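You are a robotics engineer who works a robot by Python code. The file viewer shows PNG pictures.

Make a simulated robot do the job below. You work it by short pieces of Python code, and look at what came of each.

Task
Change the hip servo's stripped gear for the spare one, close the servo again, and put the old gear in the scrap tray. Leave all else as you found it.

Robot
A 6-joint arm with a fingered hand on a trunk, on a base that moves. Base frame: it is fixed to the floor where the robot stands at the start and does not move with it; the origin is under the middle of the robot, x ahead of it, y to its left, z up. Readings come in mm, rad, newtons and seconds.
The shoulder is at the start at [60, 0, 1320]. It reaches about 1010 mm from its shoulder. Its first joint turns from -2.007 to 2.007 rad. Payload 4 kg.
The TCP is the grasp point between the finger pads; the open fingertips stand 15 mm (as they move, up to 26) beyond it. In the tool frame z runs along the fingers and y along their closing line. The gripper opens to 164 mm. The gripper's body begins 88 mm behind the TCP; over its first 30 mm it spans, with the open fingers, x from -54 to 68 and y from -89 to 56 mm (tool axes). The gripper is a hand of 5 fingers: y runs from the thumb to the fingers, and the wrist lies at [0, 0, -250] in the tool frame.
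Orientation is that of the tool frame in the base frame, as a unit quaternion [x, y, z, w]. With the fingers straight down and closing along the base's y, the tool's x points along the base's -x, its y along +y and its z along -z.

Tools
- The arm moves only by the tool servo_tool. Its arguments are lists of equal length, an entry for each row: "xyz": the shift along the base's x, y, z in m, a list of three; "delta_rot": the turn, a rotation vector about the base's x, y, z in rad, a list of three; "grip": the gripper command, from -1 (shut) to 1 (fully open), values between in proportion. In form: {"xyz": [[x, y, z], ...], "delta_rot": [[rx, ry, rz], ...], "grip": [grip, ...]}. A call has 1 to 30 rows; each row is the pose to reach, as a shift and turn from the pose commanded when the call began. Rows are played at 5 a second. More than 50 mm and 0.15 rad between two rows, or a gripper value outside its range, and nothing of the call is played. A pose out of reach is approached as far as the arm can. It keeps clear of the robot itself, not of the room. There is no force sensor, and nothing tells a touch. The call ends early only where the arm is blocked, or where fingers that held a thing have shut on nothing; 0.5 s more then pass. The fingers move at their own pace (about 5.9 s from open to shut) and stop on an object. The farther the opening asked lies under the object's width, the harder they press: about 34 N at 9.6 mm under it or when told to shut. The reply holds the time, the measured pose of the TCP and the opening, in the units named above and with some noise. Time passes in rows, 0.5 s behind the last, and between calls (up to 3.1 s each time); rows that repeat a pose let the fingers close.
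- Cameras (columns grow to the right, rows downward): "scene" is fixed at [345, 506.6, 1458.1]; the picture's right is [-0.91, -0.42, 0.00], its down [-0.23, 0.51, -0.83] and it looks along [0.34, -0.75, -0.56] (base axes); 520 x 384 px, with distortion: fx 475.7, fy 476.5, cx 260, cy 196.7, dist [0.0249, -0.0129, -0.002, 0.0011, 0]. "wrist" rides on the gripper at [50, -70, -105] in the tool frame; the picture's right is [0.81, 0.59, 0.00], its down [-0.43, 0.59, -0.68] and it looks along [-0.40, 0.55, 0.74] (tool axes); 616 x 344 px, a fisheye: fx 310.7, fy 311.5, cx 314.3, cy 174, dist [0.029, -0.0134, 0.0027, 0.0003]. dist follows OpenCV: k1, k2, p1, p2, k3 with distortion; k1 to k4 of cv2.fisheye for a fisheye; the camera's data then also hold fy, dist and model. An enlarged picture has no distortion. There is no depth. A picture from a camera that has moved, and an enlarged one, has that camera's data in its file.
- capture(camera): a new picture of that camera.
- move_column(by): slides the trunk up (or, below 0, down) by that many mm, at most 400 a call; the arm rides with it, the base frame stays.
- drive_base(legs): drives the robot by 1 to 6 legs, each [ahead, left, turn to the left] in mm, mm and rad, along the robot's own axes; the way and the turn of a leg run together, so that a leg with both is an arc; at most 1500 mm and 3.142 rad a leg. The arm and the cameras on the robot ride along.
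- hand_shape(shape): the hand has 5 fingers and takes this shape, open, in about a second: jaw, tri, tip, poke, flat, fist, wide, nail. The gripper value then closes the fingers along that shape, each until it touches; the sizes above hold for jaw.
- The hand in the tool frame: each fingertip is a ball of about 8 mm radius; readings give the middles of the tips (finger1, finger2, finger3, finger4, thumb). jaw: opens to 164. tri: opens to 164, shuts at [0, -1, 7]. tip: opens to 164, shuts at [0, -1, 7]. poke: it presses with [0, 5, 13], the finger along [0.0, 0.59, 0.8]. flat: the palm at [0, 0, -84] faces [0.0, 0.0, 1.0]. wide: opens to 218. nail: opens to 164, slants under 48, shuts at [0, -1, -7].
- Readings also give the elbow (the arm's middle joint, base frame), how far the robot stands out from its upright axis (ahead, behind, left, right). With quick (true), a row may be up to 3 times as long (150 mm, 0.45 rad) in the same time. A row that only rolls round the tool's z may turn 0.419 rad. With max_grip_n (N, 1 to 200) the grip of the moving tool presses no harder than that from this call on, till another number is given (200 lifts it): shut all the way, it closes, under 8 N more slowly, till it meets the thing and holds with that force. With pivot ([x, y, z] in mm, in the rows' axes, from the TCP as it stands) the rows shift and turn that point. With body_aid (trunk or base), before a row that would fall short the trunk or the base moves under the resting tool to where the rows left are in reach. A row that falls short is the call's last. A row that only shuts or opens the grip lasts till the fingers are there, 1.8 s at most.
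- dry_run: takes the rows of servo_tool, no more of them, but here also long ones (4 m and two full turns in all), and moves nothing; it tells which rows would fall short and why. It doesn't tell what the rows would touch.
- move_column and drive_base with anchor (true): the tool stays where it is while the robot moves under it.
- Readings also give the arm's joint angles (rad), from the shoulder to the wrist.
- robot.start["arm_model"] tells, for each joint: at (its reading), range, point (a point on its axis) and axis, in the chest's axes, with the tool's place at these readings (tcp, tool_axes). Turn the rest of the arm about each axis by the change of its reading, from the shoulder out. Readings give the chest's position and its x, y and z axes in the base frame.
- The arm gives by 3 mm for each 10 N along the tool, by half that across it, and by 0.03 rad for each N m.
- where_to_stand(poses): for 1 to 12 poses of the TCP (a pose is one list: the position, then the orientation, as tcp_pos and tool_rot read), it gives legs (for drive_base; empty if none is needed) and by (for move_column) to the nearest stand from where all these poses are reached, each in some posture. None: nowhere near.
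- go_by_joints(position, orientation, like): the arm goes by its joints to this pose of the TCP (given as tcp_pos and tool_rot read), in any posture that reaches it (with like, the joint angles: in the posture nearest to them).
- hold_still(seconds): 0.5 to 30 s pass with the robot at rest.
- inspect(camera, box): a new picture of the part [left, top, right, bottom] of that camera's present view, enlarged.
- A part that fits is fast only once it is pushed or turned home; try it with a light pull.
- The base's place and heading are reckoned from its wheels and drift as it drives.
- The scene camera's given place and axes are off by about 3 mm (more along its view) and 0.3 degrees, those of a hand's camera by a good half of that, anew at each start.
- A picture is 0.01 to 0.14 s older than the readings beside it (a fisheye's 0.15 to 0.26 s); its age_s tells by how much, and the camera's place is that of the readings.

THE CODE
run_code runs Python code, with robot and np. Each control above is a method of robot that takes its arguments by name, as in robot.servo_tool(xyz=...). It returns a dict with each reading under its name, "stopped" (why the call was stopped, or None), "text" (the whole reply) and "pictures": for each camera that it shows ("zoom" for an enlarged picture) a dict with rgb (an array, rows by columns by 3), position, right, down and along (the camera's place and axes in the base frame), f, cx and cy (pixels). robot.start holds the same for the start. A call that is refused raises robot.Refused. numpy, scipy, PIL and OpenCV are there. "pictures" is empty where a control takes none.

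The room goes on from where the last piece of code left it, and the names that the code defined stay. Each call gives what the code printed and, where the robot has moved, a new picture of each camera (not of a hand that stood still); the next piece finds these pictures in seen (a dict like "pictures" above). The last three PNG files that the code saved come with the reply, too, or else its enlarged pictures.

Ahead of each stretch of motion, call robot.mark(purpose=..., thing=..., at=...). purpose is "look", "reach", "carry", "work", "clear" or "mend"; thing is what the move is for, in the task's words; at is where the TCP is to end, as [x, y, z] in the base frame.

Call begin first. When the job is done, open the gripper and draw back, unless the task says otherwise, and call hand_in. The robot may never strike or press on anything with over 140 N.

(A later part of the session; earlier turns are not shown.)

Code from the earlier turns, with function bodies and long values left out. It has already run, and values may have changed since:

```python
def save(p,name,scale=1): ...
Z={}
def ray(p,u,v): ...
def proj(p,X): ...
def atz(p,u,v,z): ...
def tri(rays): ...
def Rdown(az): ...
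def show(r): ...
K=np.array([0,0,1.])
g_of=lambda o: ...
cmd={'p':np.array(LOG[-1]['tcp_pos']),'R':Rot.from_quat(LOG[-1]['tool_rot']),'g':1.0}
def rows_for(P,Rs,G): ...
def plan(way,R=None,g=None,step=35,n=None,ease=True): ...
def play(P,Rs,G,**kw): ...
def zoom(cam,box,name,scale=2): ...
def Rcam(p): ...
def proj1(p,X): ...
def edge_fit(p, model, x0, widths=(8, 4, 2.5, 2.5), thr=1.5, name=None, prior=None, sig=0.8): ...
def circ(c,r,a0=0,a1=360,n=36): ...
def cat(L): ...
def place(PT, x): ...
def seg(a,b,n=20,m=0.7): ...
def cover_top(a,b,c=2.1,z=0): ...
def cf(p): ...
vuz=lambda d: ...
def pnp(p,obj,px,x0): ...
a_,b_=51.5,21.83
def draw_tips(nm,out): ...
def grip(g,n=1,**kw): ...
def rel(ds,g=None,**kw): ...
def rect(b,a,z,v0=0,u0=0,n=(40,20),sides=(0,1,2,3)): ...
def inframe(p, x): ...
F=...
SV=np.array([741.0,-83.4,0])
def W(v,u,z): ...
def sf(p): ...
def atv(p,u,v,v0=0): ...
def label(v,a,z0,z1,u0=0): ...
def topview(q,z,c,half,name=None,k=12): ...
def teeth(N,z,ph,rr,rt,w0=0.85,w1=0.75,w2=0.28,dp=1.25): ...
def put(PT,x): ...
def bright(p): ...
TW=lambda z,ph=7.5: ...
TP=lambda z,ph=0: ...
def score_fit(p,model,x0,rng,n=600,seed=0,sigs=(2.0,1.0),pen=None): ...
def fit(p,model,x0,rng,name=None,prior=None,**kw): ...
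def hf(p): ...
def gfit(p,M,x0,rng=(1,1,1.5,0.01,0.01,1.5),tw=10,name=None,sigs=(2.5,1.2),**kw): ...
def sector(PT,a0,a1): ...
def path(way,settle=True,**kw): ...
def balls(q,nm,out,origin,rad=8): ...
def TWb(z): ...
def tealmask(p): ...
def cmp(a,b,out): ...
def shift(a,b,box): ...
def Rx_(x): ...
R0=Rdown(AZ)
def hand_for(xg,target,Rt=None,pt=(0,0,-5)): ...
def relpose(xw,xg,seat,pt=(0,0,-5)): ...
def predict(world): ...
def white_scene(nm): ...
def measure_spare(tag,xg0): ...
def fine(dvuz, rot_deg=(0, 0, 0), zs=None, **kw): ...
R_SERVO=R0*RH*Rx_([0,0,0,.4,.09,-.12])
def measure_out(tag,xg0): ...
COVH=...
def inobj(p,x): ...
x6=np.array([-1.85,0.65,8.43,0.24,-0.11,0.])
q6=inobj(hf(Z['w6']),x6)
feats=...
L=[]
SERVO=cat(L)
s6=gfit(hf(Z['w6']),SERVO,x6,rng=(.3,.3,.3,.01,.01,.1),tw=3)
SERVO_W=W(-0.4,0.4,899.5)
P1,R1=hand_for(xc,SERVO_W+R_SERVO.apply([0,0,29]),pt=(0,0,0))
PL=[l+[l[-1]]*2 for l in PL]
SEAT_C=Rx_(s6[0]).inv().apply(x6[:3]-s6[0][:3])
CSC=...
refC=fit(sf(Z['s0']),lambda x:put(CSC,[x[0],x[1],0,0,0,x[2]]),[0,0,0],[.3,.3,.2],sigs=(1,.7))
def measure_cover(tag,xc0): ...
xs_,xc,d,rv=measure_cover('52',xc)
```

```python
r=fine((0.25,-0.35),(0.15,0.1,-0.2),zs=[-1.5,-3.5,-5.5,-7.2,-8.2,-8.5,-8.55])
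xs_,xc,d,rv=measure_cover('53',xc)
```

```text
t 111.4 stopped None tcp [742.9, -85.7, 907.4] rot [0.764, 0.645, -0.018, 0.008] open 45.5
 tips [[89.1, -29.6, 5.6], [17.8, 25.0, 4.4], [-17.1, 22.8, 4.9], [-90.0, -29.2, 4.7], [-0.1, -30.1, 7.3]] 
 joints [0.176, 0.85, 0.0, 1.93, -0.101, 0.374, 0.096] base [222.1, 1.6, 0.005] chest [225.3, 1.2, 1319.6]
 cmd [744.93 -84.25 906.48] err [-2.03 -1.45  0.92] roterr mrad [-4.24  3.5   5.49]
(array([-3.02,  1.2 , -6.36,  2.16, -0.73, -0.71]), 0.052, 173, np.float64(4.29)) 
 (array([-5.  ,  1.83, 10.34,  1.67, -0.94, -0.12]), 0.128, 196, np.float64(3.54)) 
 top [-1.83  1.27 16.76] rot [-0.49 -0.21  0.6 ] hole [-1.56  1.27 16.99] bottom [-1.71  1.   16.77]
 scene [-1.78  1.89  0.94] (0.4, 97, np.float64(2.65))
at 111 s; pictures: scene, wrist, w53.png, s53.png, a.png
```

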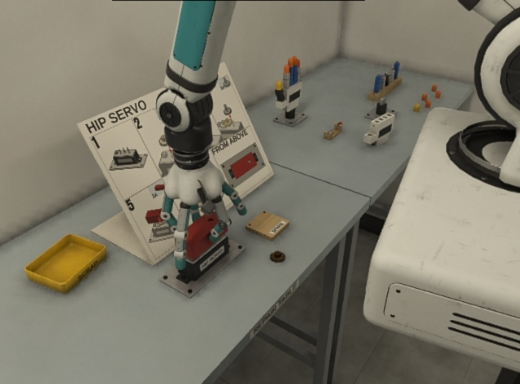

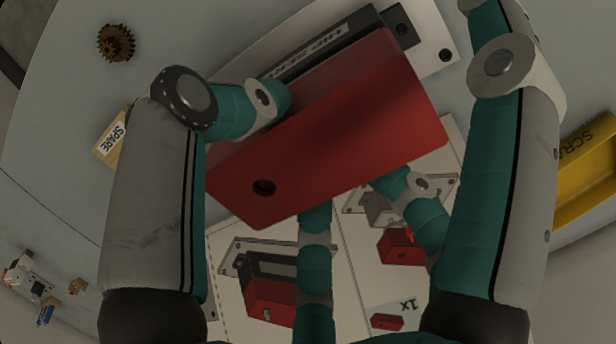

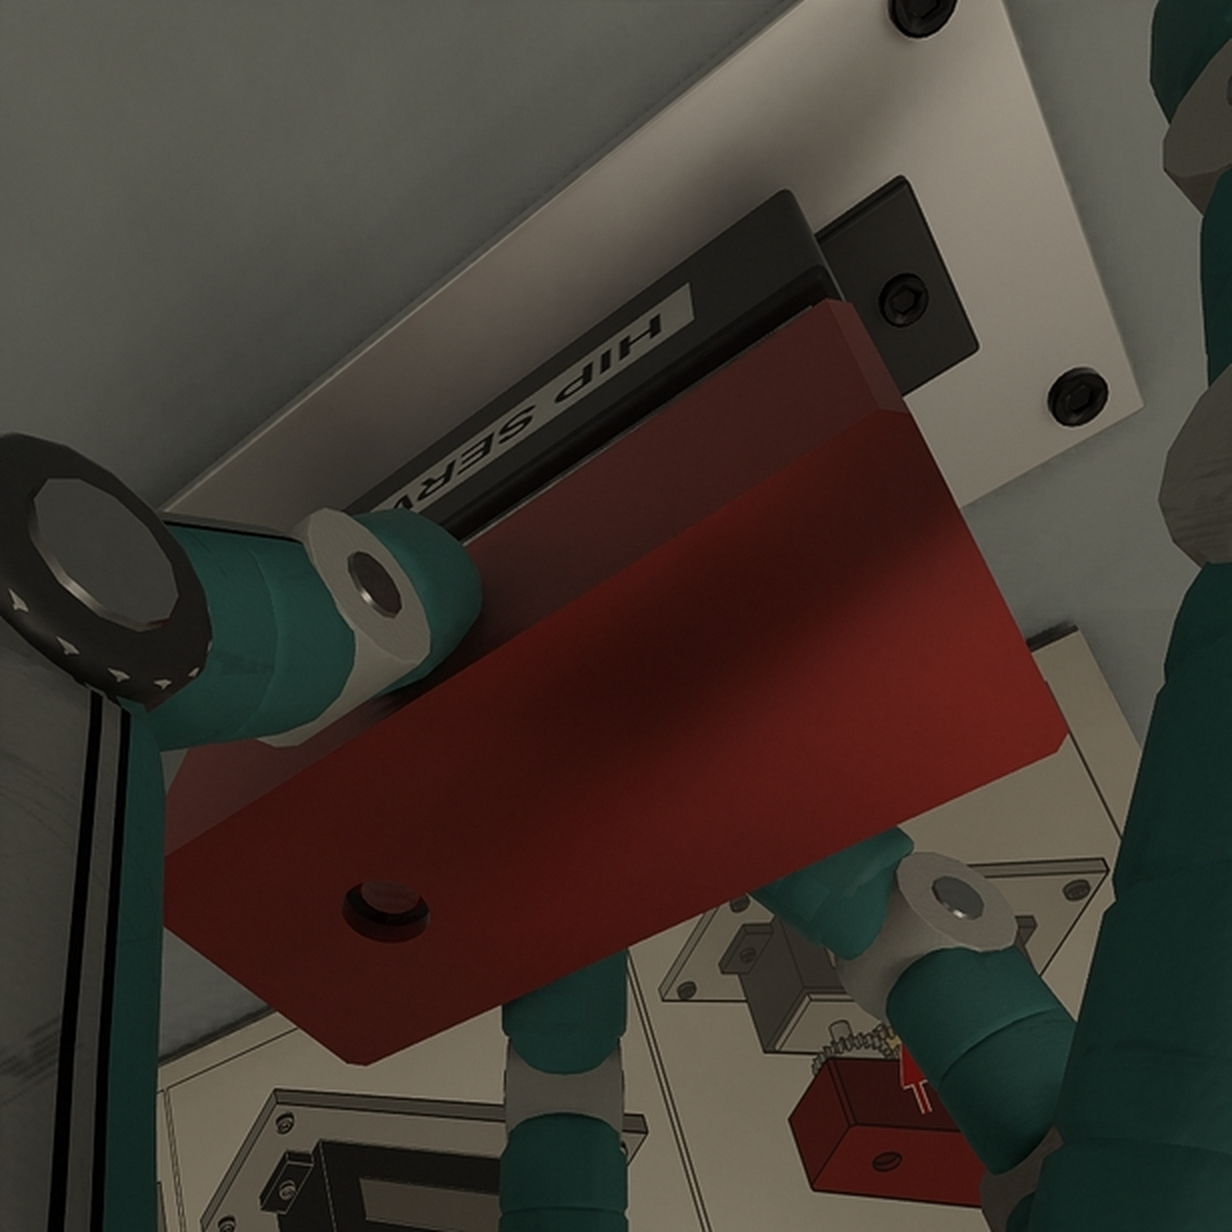

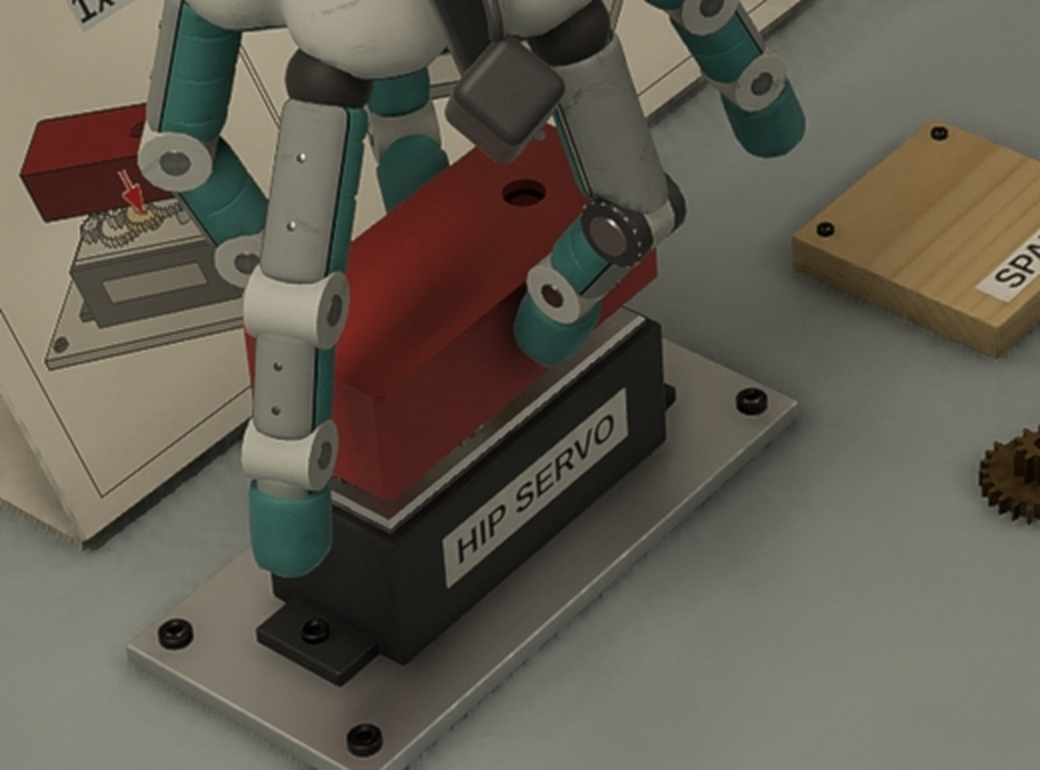

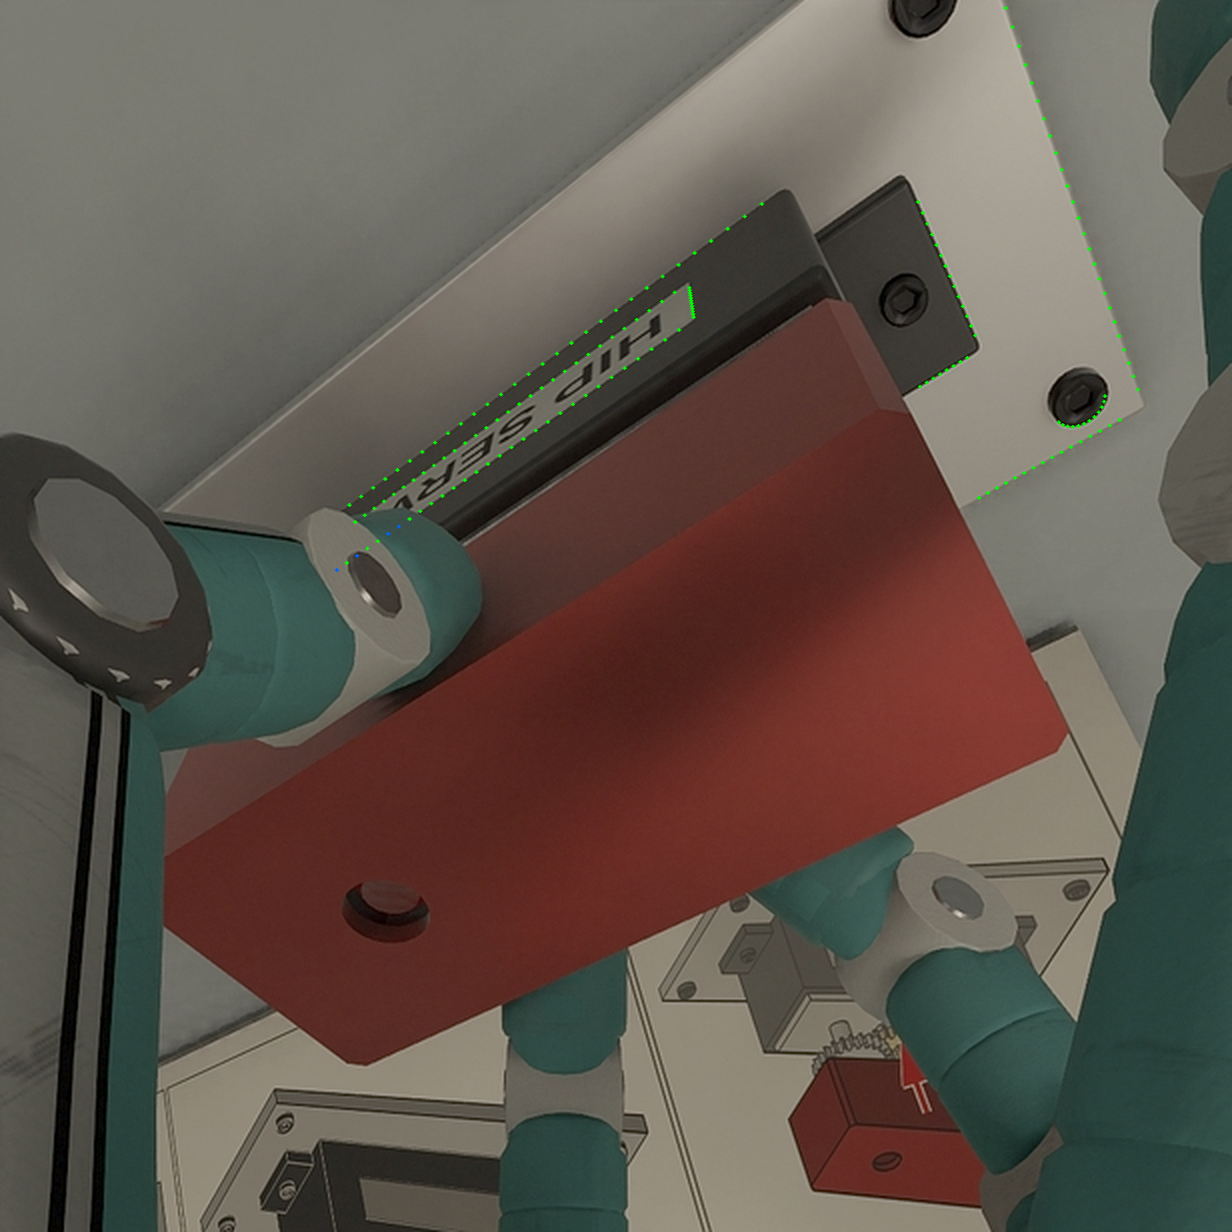

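```python
r=fine((1.5,-1.2),(0.45,0.15,-0.75),zs=[-0.4,-0.9,-1.4,-1.6,-1.65])
xs_,xc,d,rv=measure_cover('54',xc)
```

```text
t 112.5 stopped None tcp [744.2, -85.9, 907.1] rot [0.769, 0.639, -0.016, 0.005] open 45.5
 tips [[89.1, -29.6, 5.6], [17.8, 25.0, 4.4], [-17.1, 22.8, 4.9], [-90.0, -29.2, 4.7], [-0.1, -30.1, 7.3]] 
 joints [0.183, 0.853, 0.0, 1.925, -0.082, 0.375, 0.084] base [222.1, 1.6, 0.005] chest [225.3, 1.2, 1319.6]
 cmd [746.18 -85.7  904.83] err [-1.98 -0.2   2.27] roterr mrad [-5.36  2.94  2.92]
(array([-4.79,  3.05, -5.05,  1.77, -0.73,  0.09]), 0.046, 168, np.float64(4.37)) 
 (array([-4.99,  1.74, 10.14,  1.59, -1.22, -0.4 ]), 0.075, 186, np.float64(3.39)) 
 top [-0.06 -0.8  15.3 ] rot [-0.18 -0.49 -0.48] hole [-0.28 -0.8  15.38] bottom [ 0.21 -0.9  15.3 ]
 scene [ 0.23 -0.65 -0.15] (0.275, 97, np.float64(2.68))
at 113 s; pictures: scene, wrist, w54.png, s54.png, a.png
```

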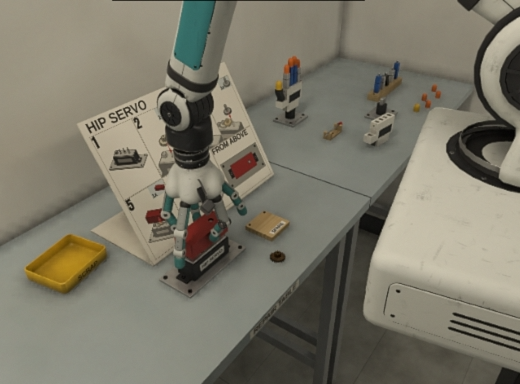

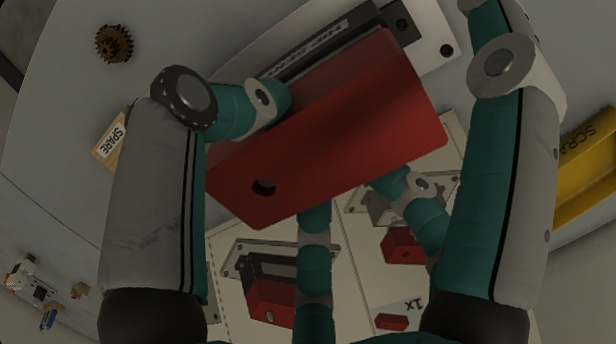

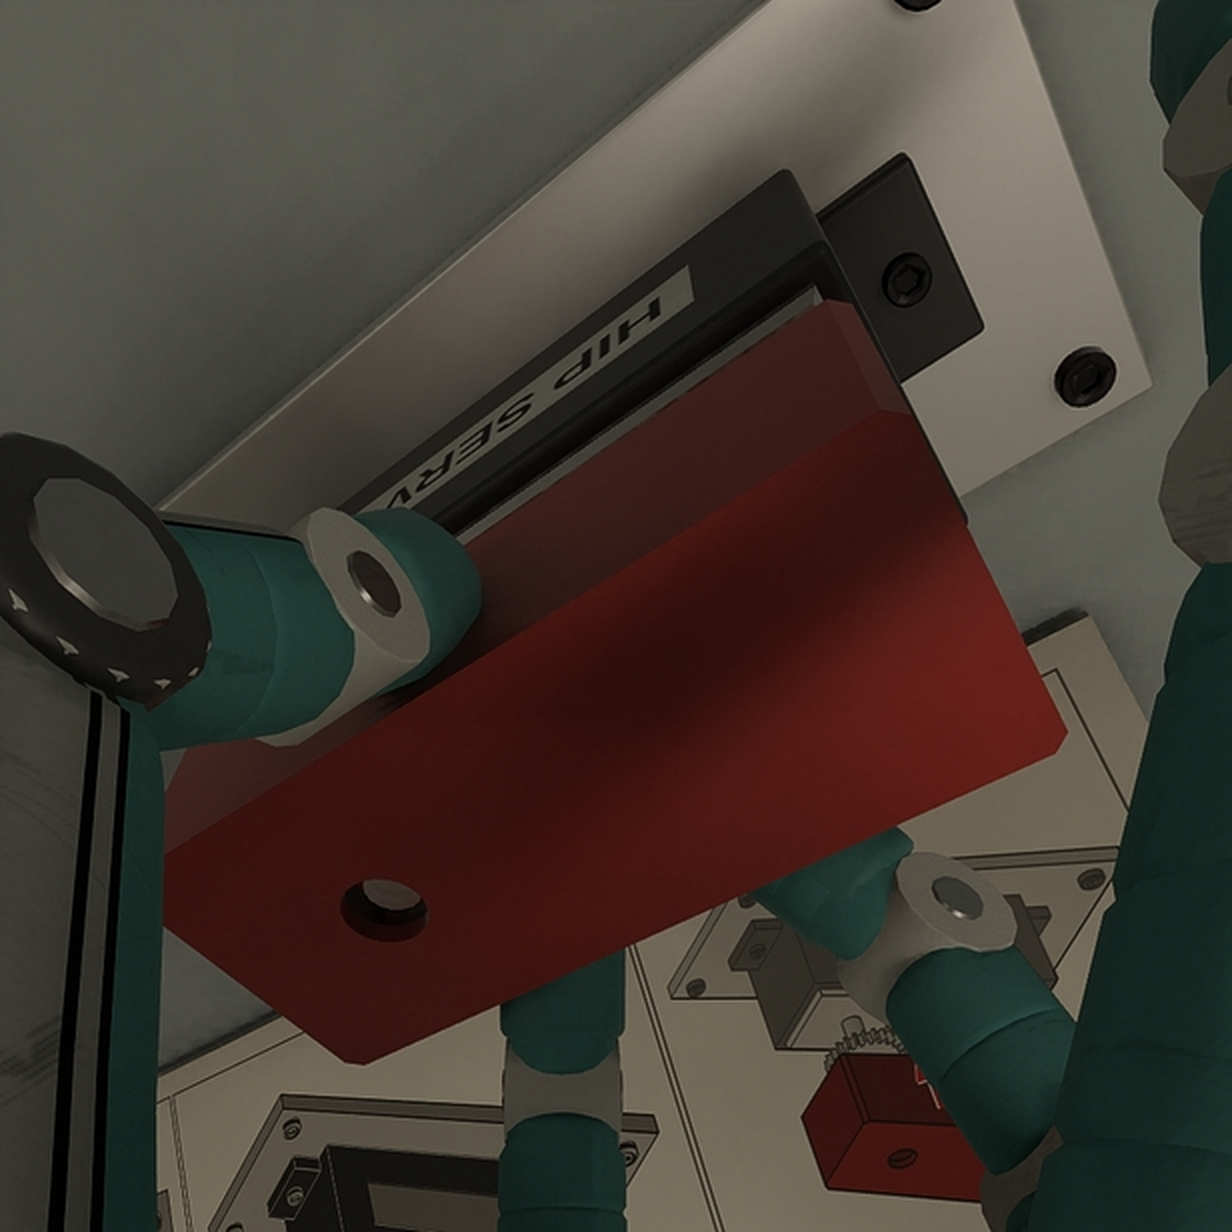

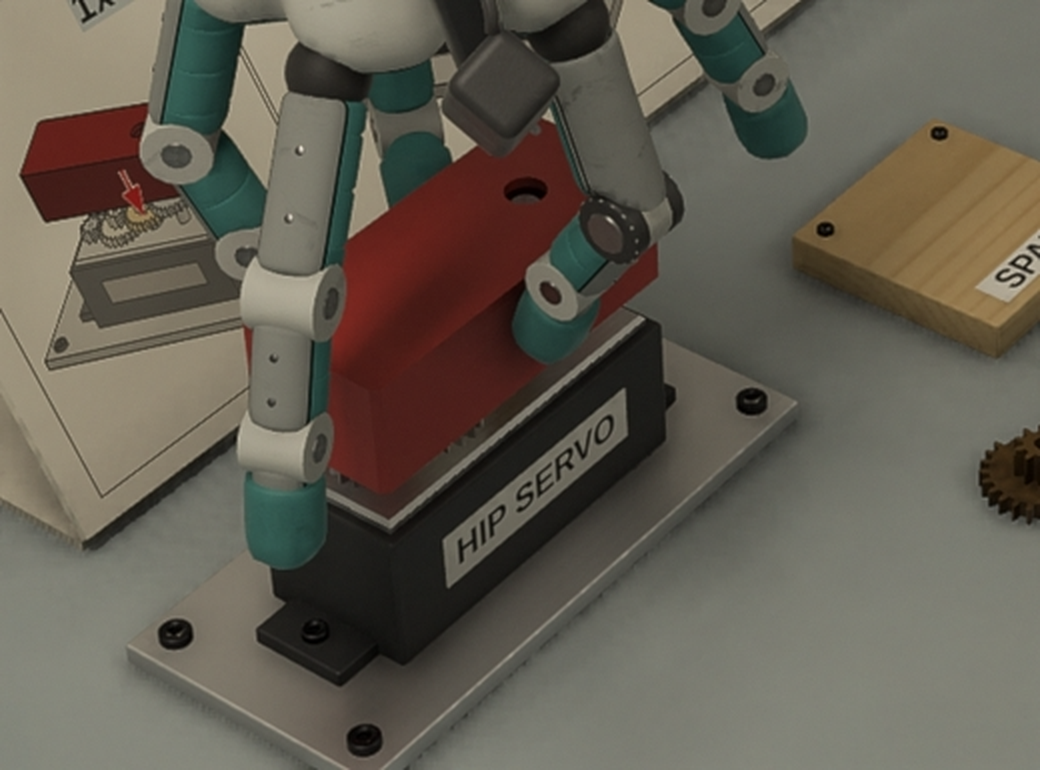

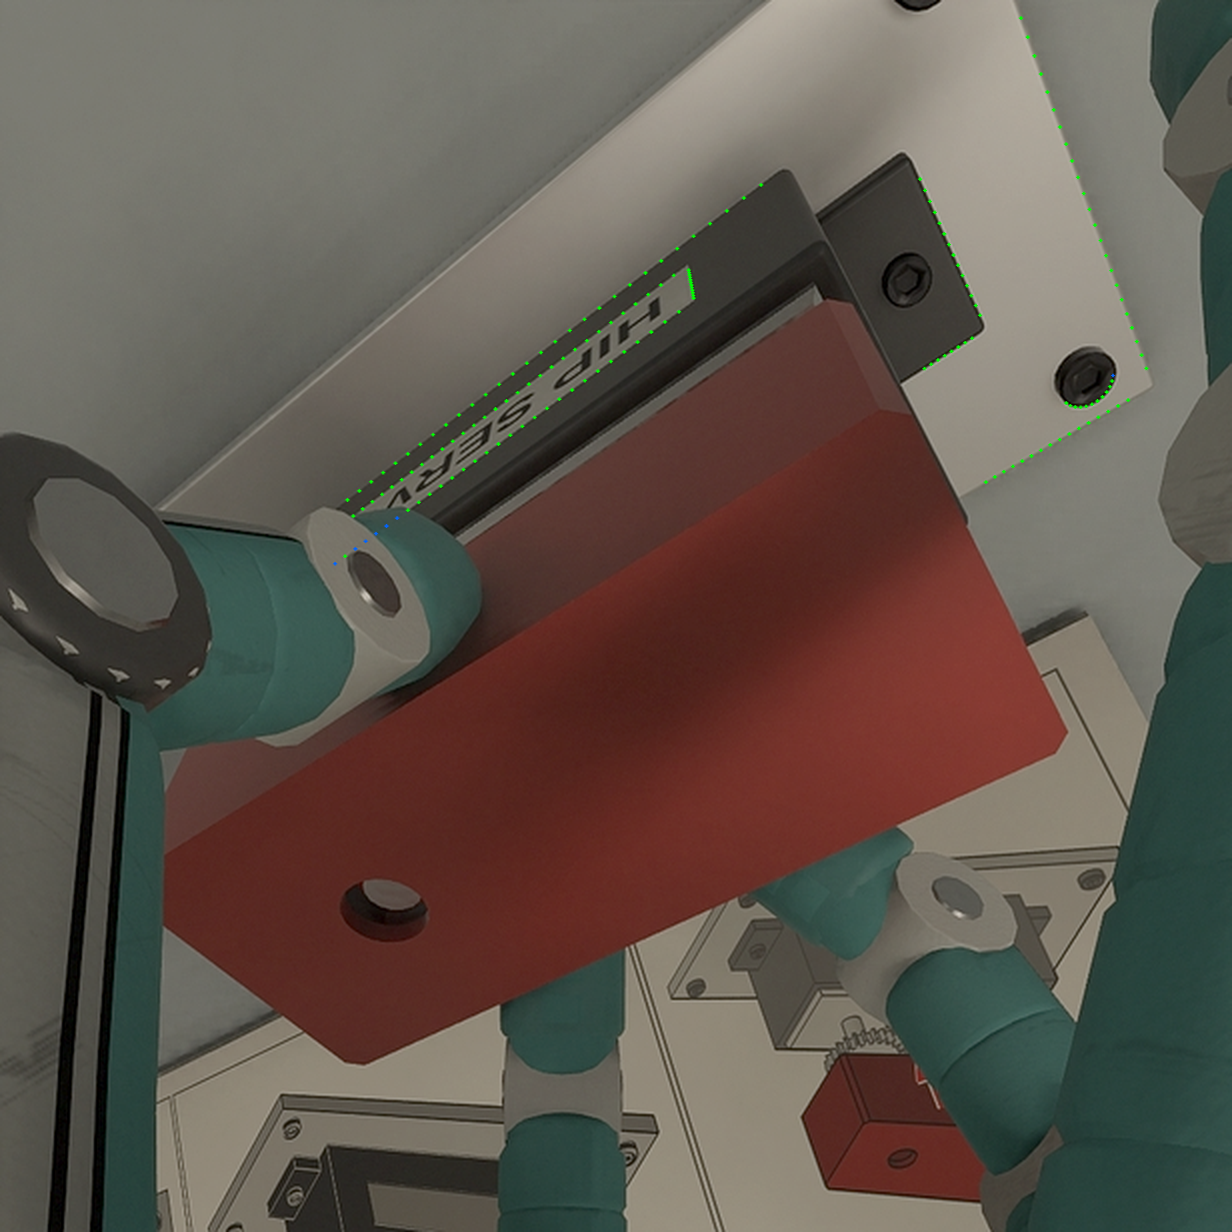

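```python
r=fine((0.0,0.35),(0.1,0.3,0.2),zs=[-0.4,-1.2,-2.5,-4.5,-6.5,-8.3,-9.4,-9.75,-9.8])
xs_,xc,d,rv=measure_cover('55',xc)
```

```text
t 114.4 stopped None tcp [744.3, -86.5, 895.7] rot [0.769, 0.64, -0.015, 0.001] open 45.5
 tips [[89.1, -29.6, 5.6], [17.8, 25.0, 4.4], [-18.2, 23.2, 5.3], [-90.0, -29.2, 4.7], [-0.1, -30.1, 7.3]] 
 joints [0.187, 0.881, 0.0, 1.908, -0.065, 0.368, 0.066] base [222.1, 1.6, 0.005] chest [225.3, 1.2, 1319.6]
 cmd [746.25 -85.36 895.03] err [-1.95 -1.14  0.67] roterr mrad [-0.58  1.68  0.87]
(array([-4.97,  2.45,  4.37,  1.45, -1.1 ,  0.07]), 0.06, 162, np.float64(4.05)) 
 (array([-5.24,  1.67,  9.95,  1.24, -1.83, -0.96]), 0.107, 192, np.float64(3.56)) 
 top [-0.22 -0.59  5.68] rot [-0.2  -0.73 -1.01] hole [-0.68 -0.59  5.77] bottom [ 0.19 -0.71  5.68]
 scene [-0.75 -0.06 -0.86] (0.233, 96, np.float64(3.45))
at 114 s; pictures: scene, wrist, w55.png, s55.png, a.png
```

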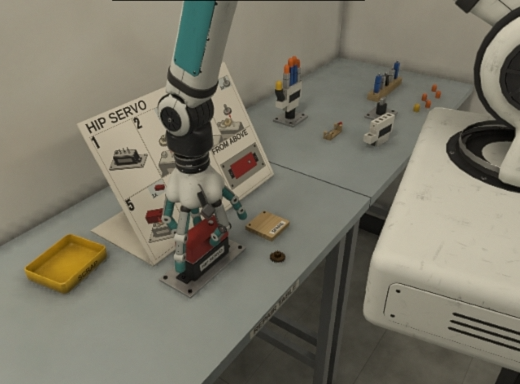

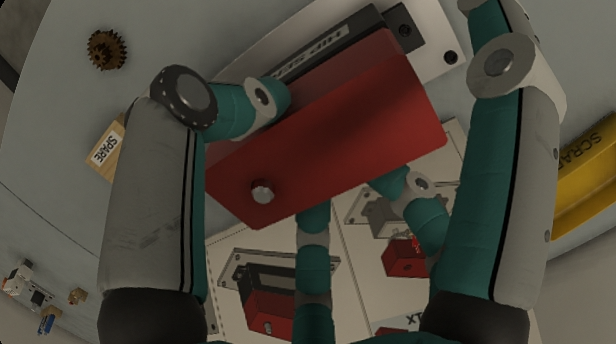

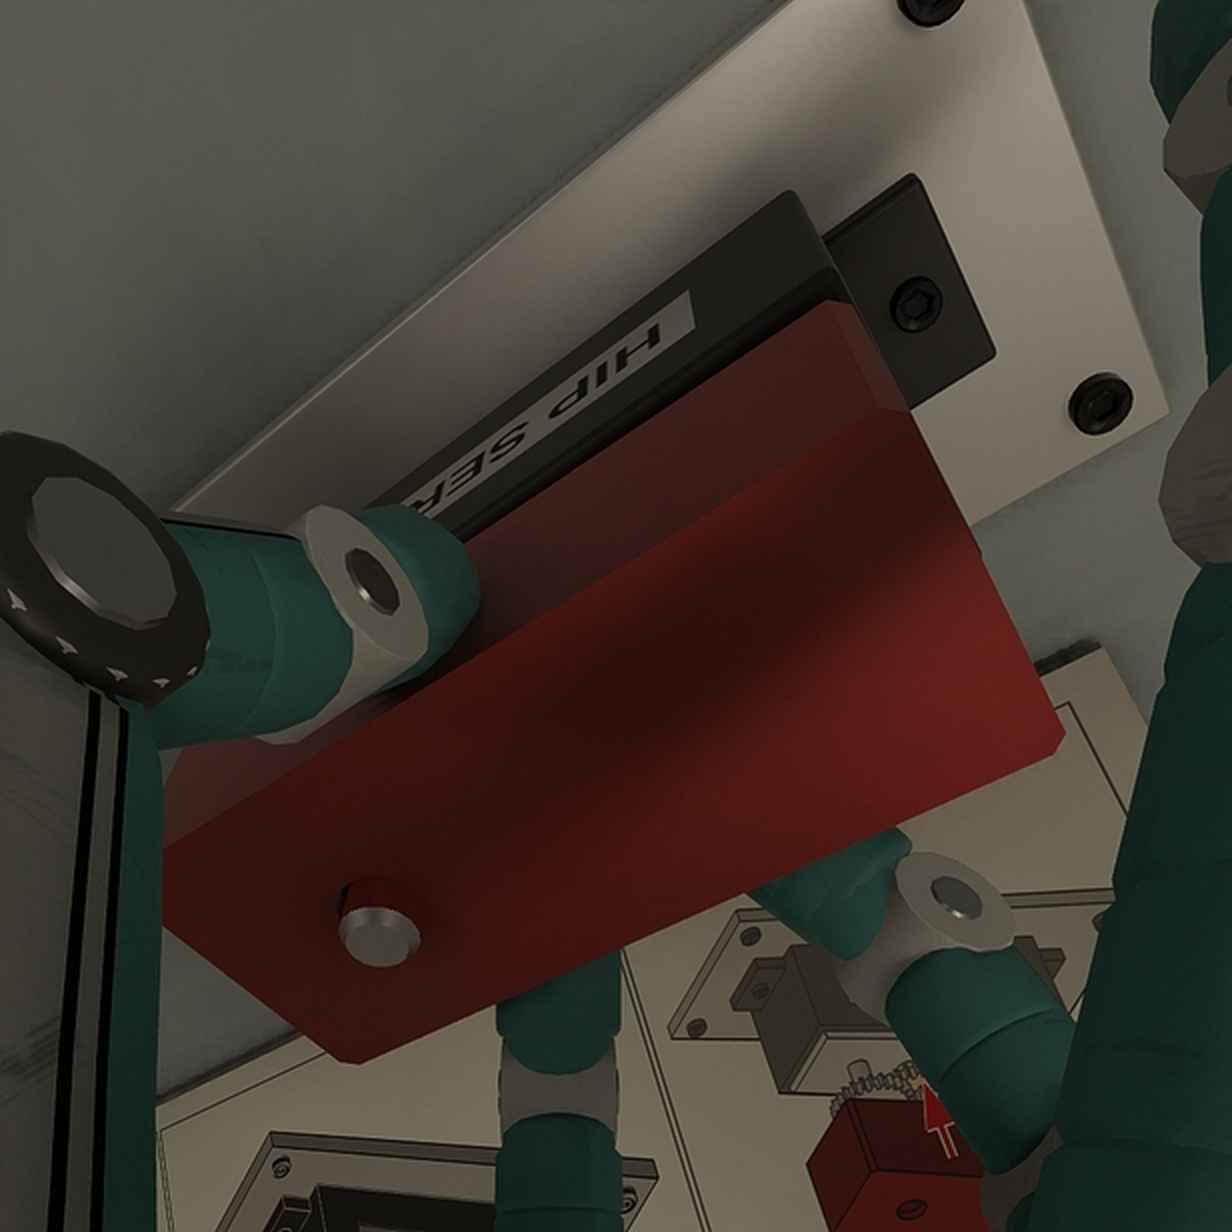

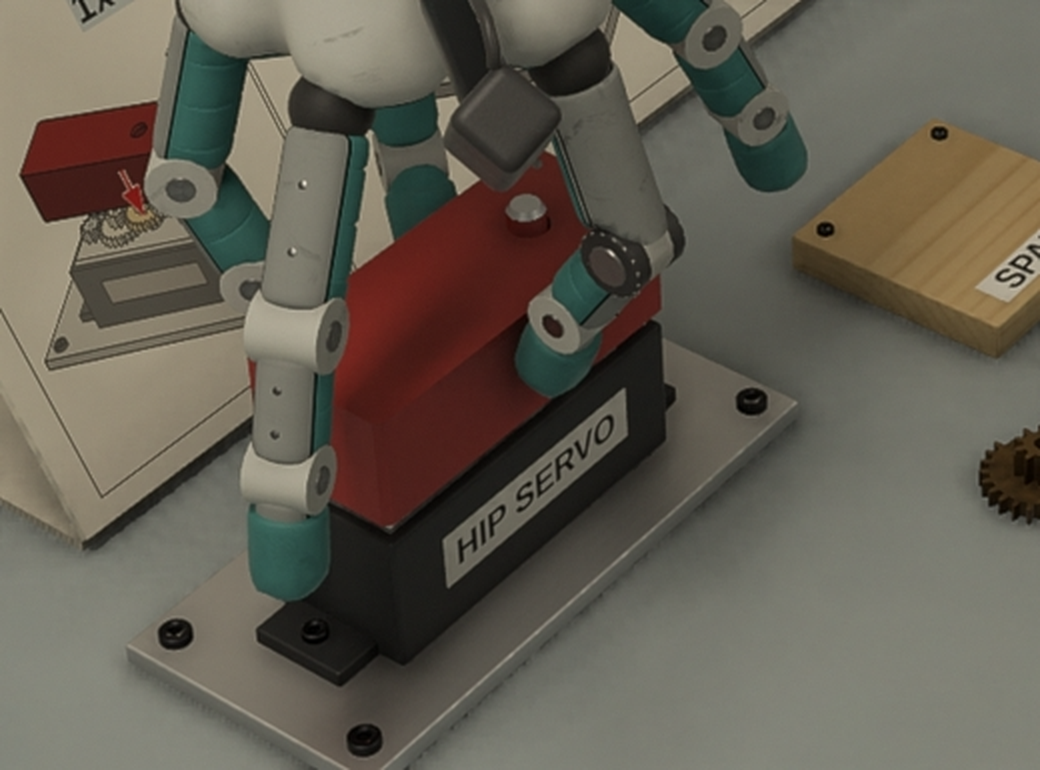

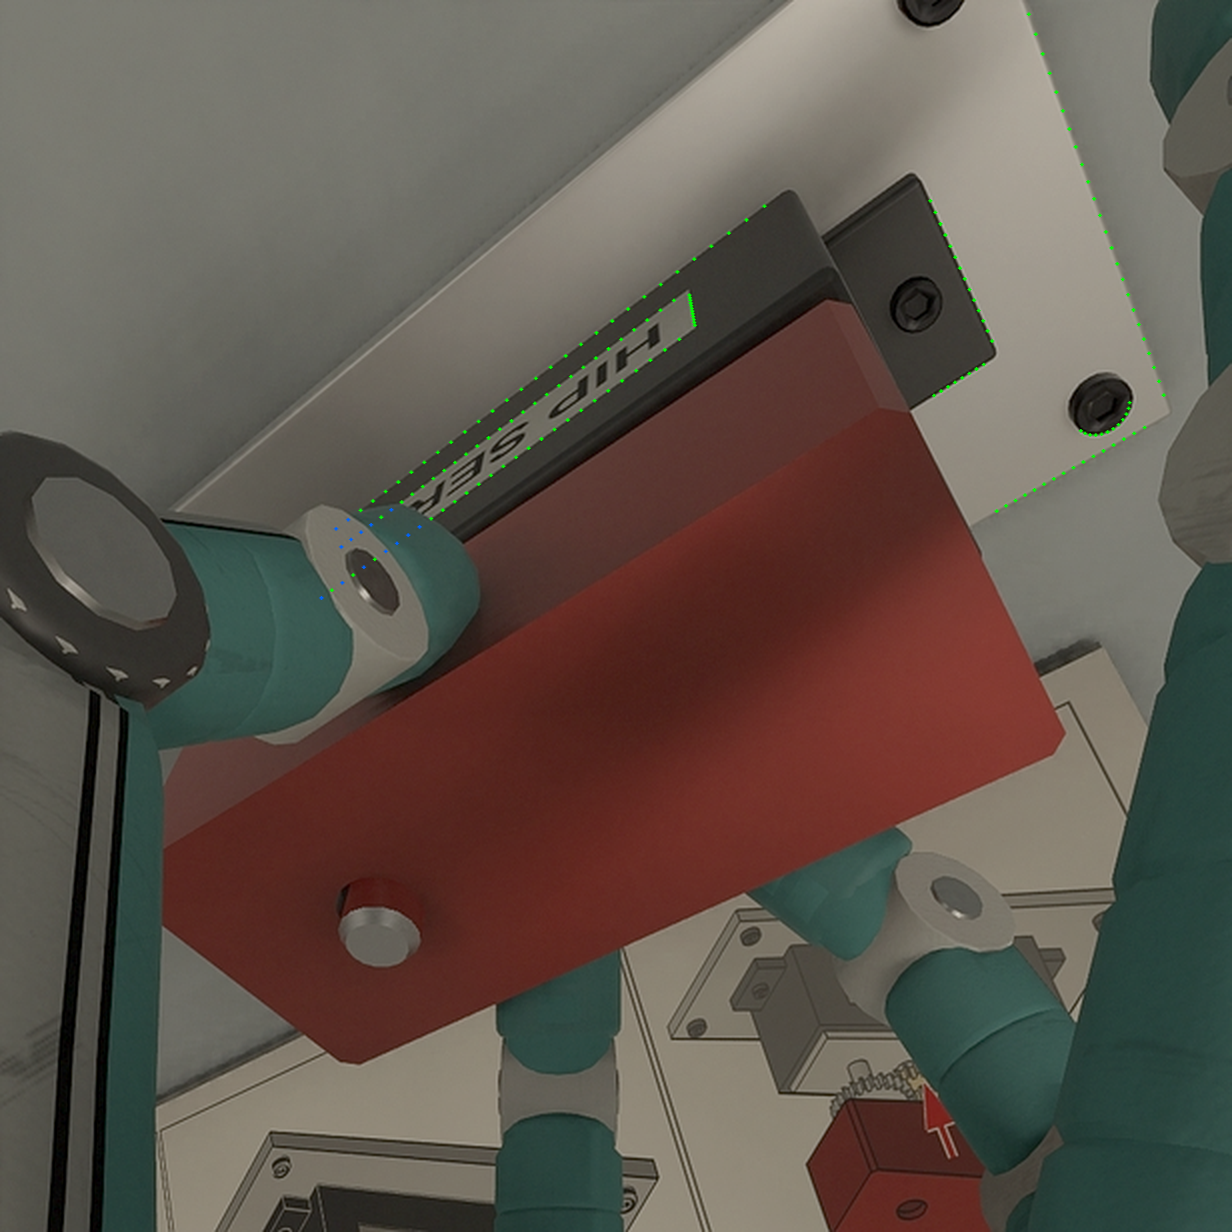

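```python
r=fine((0.2,0.35),(0.15,0.5,0.9),zs=[-0.5,-1.2,-2.2,-3.4,-4.8,-6.0,-6.7,-6.95,-7.0])
xs_,xc,d,rv=measure_cover('56',xc)
```

```text
t 116.3 stopped None tcp [745.4, -86.9, 892.0] rot [0.764, 0.645, -0.016, -0.004] open 45.5
 tips [[89.1, -29.6, 5.6], [17.6, 22.5, 4.9], [-18.2, 23.2, 5.3], [-90.0, -29.2, 4.7], [-0.1, -30.1, 7.3]] 
 joints [0.188, 0.901, 0.0, 1.892, -0.049, 0.375, 0.035] base [222.0, 1.6, 0.005] chest [224.7, 1.3, 1319.6]
 cmd [746.51 -85.05 888.03] err [-1.11 -1.85  3.97] roterr mrad [ 1.76  1.69 -0.9 ]
(array([-5.37,  1.64, 10.38,  1.07, -1.52, -0.8 ]), 0.068, 159, np.float64(4.07)) 
 (array([-5.27,  1.55, 10.1 ,  1.18, -1.54, -1.  ]), 0.098, 189, np.float64(3.52)) 
 top [ 0.04 -0.05 -0.21] rot [ 0.12 -0.02 -0.2 ] hole [-0.05 -0.05 -0.26] bottom [ 0.05  0.01 -0.21]
 scene [ 0.16 -0.17 -0.11] (0.077, 98, np.float64(3.12))
at 116 s; pictures: scene, wrist, w56.png, s56.png, a.png
```

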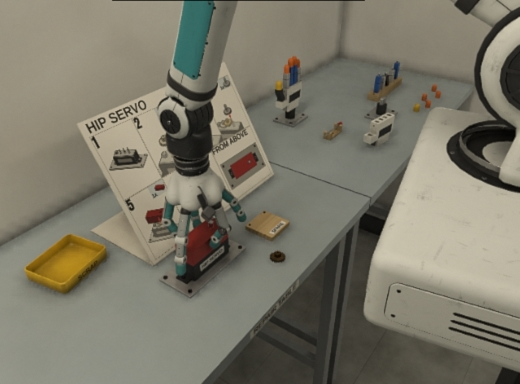

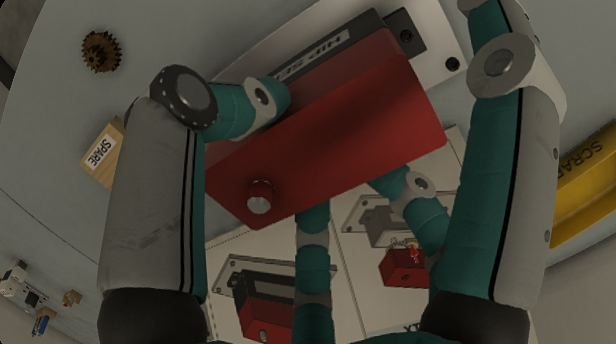

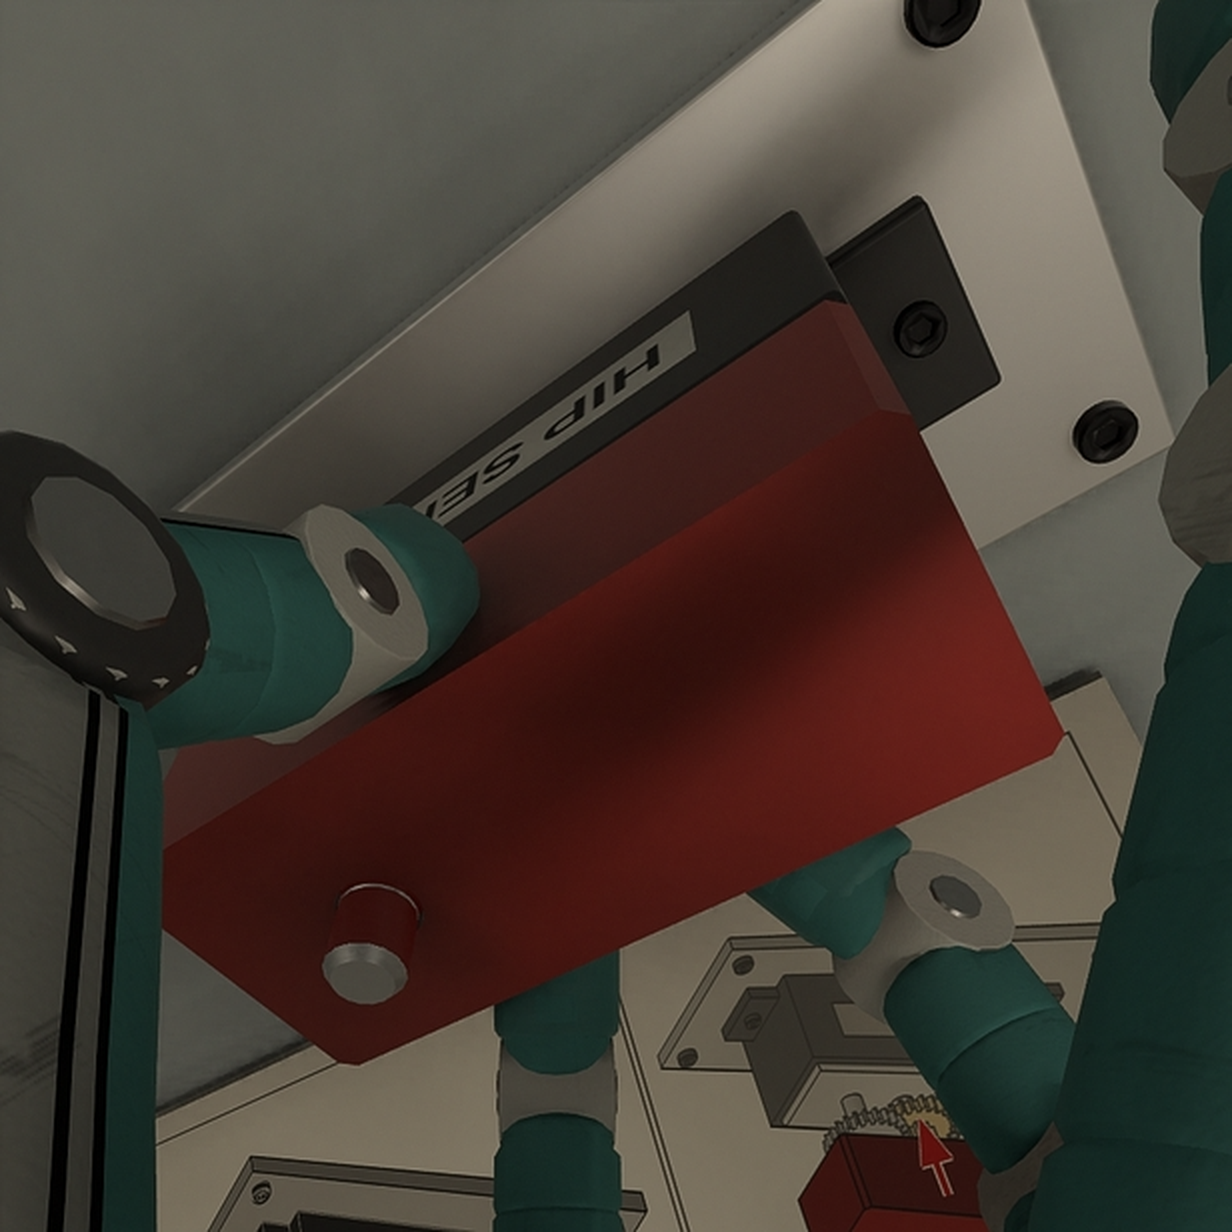

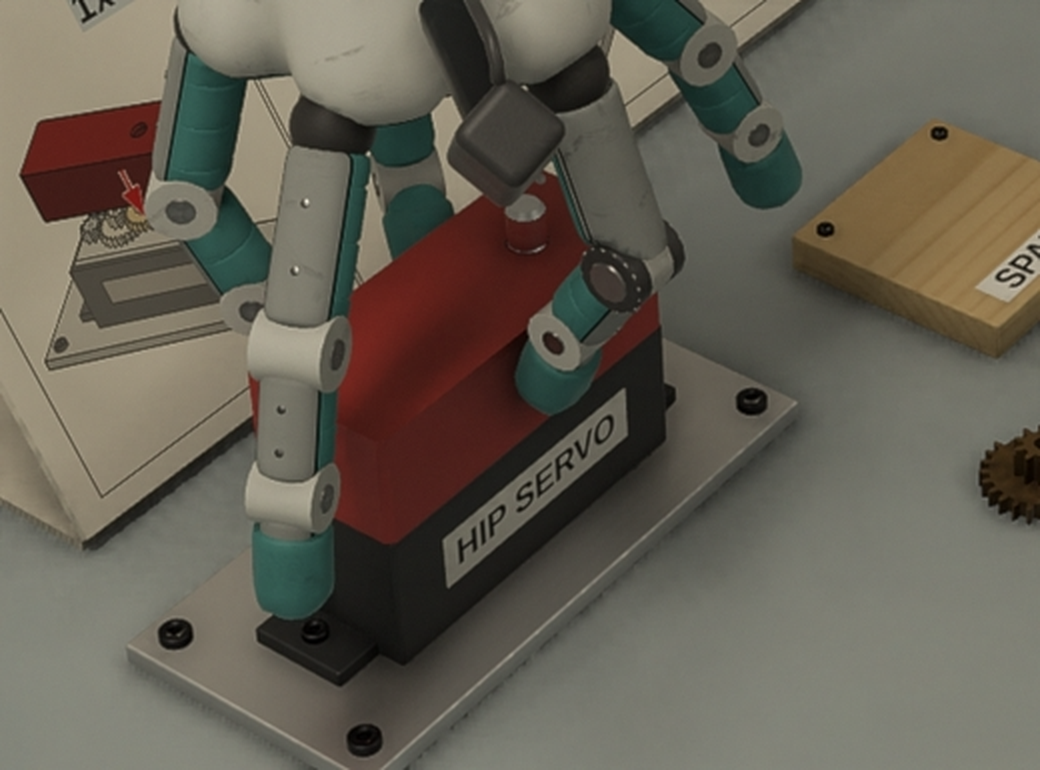

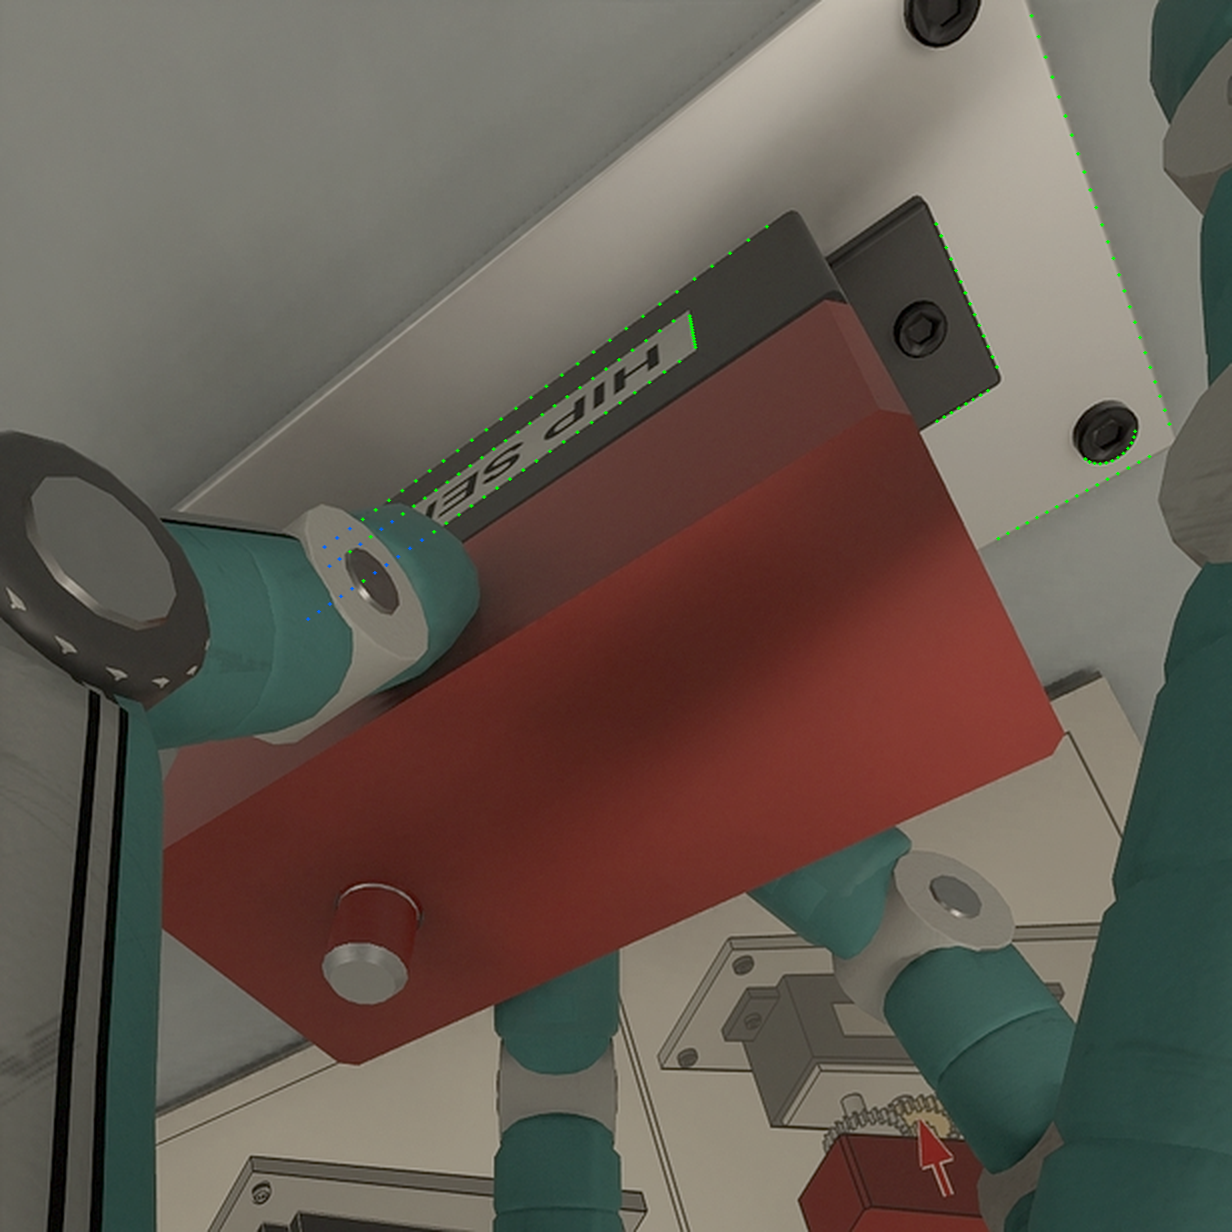

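```python
robot.mark(purpose="work",thing="hip servo's cover",at=[746.5,-85.1,884.0])
r=fine((0,0),zs=[-1.2,-2.6,-3.7,-4.1,-4.15])
xs_,xc,d,rv=measure_cover('57',xc)
```

```text
t 117.4 stopped None tcp [746.5, -86.8, 889.8] rot [0.764, 0.645, -0.016, -0.004] open 46.1
 tips [[89.1, -29.6, 5.6], [17.6, 22.5, 4.9], [-18.8, 21.8, 5.0], [-90.0, -29.2, 4.7], [-0.2, -31.0, 7.4]] 
 joints [0.188, 0.906, 0.0, 1.885, -0.049, 0.377, 0.035] base [222.0, 1.6, 0.005] chest [223.0, 1.5, 1319.9]
 cmd [746.51 -85.05 883.88] err [-0.01 -1.75  5.92] roterr mrad [ 1.76  1.69 -0.9 ]
(array([-5.5 ,  1.72, 10.85,  1.09, -1.5 , -0.79]), 0.06, 158, np.float64(3.97)) 
 (array([-5.42,  1.66, 10.63,  1.18, -1.53, -0.98]), 0.088, 186, np.float64(3.42)) 
 top [ 0.02 -0.02 -0.15] rot [ 0.09 -0.03 -0.2 ] hole [-0.07 -0.02 -0.19] bottom [ 0.03  0.03 -0.15]
 scene [ 0.11 -0.14 -0.11] (0.078, 93, np.float64(3.06))
at 117 s; pictures: scene, wrist, w57.png, s57.png, a.png
```

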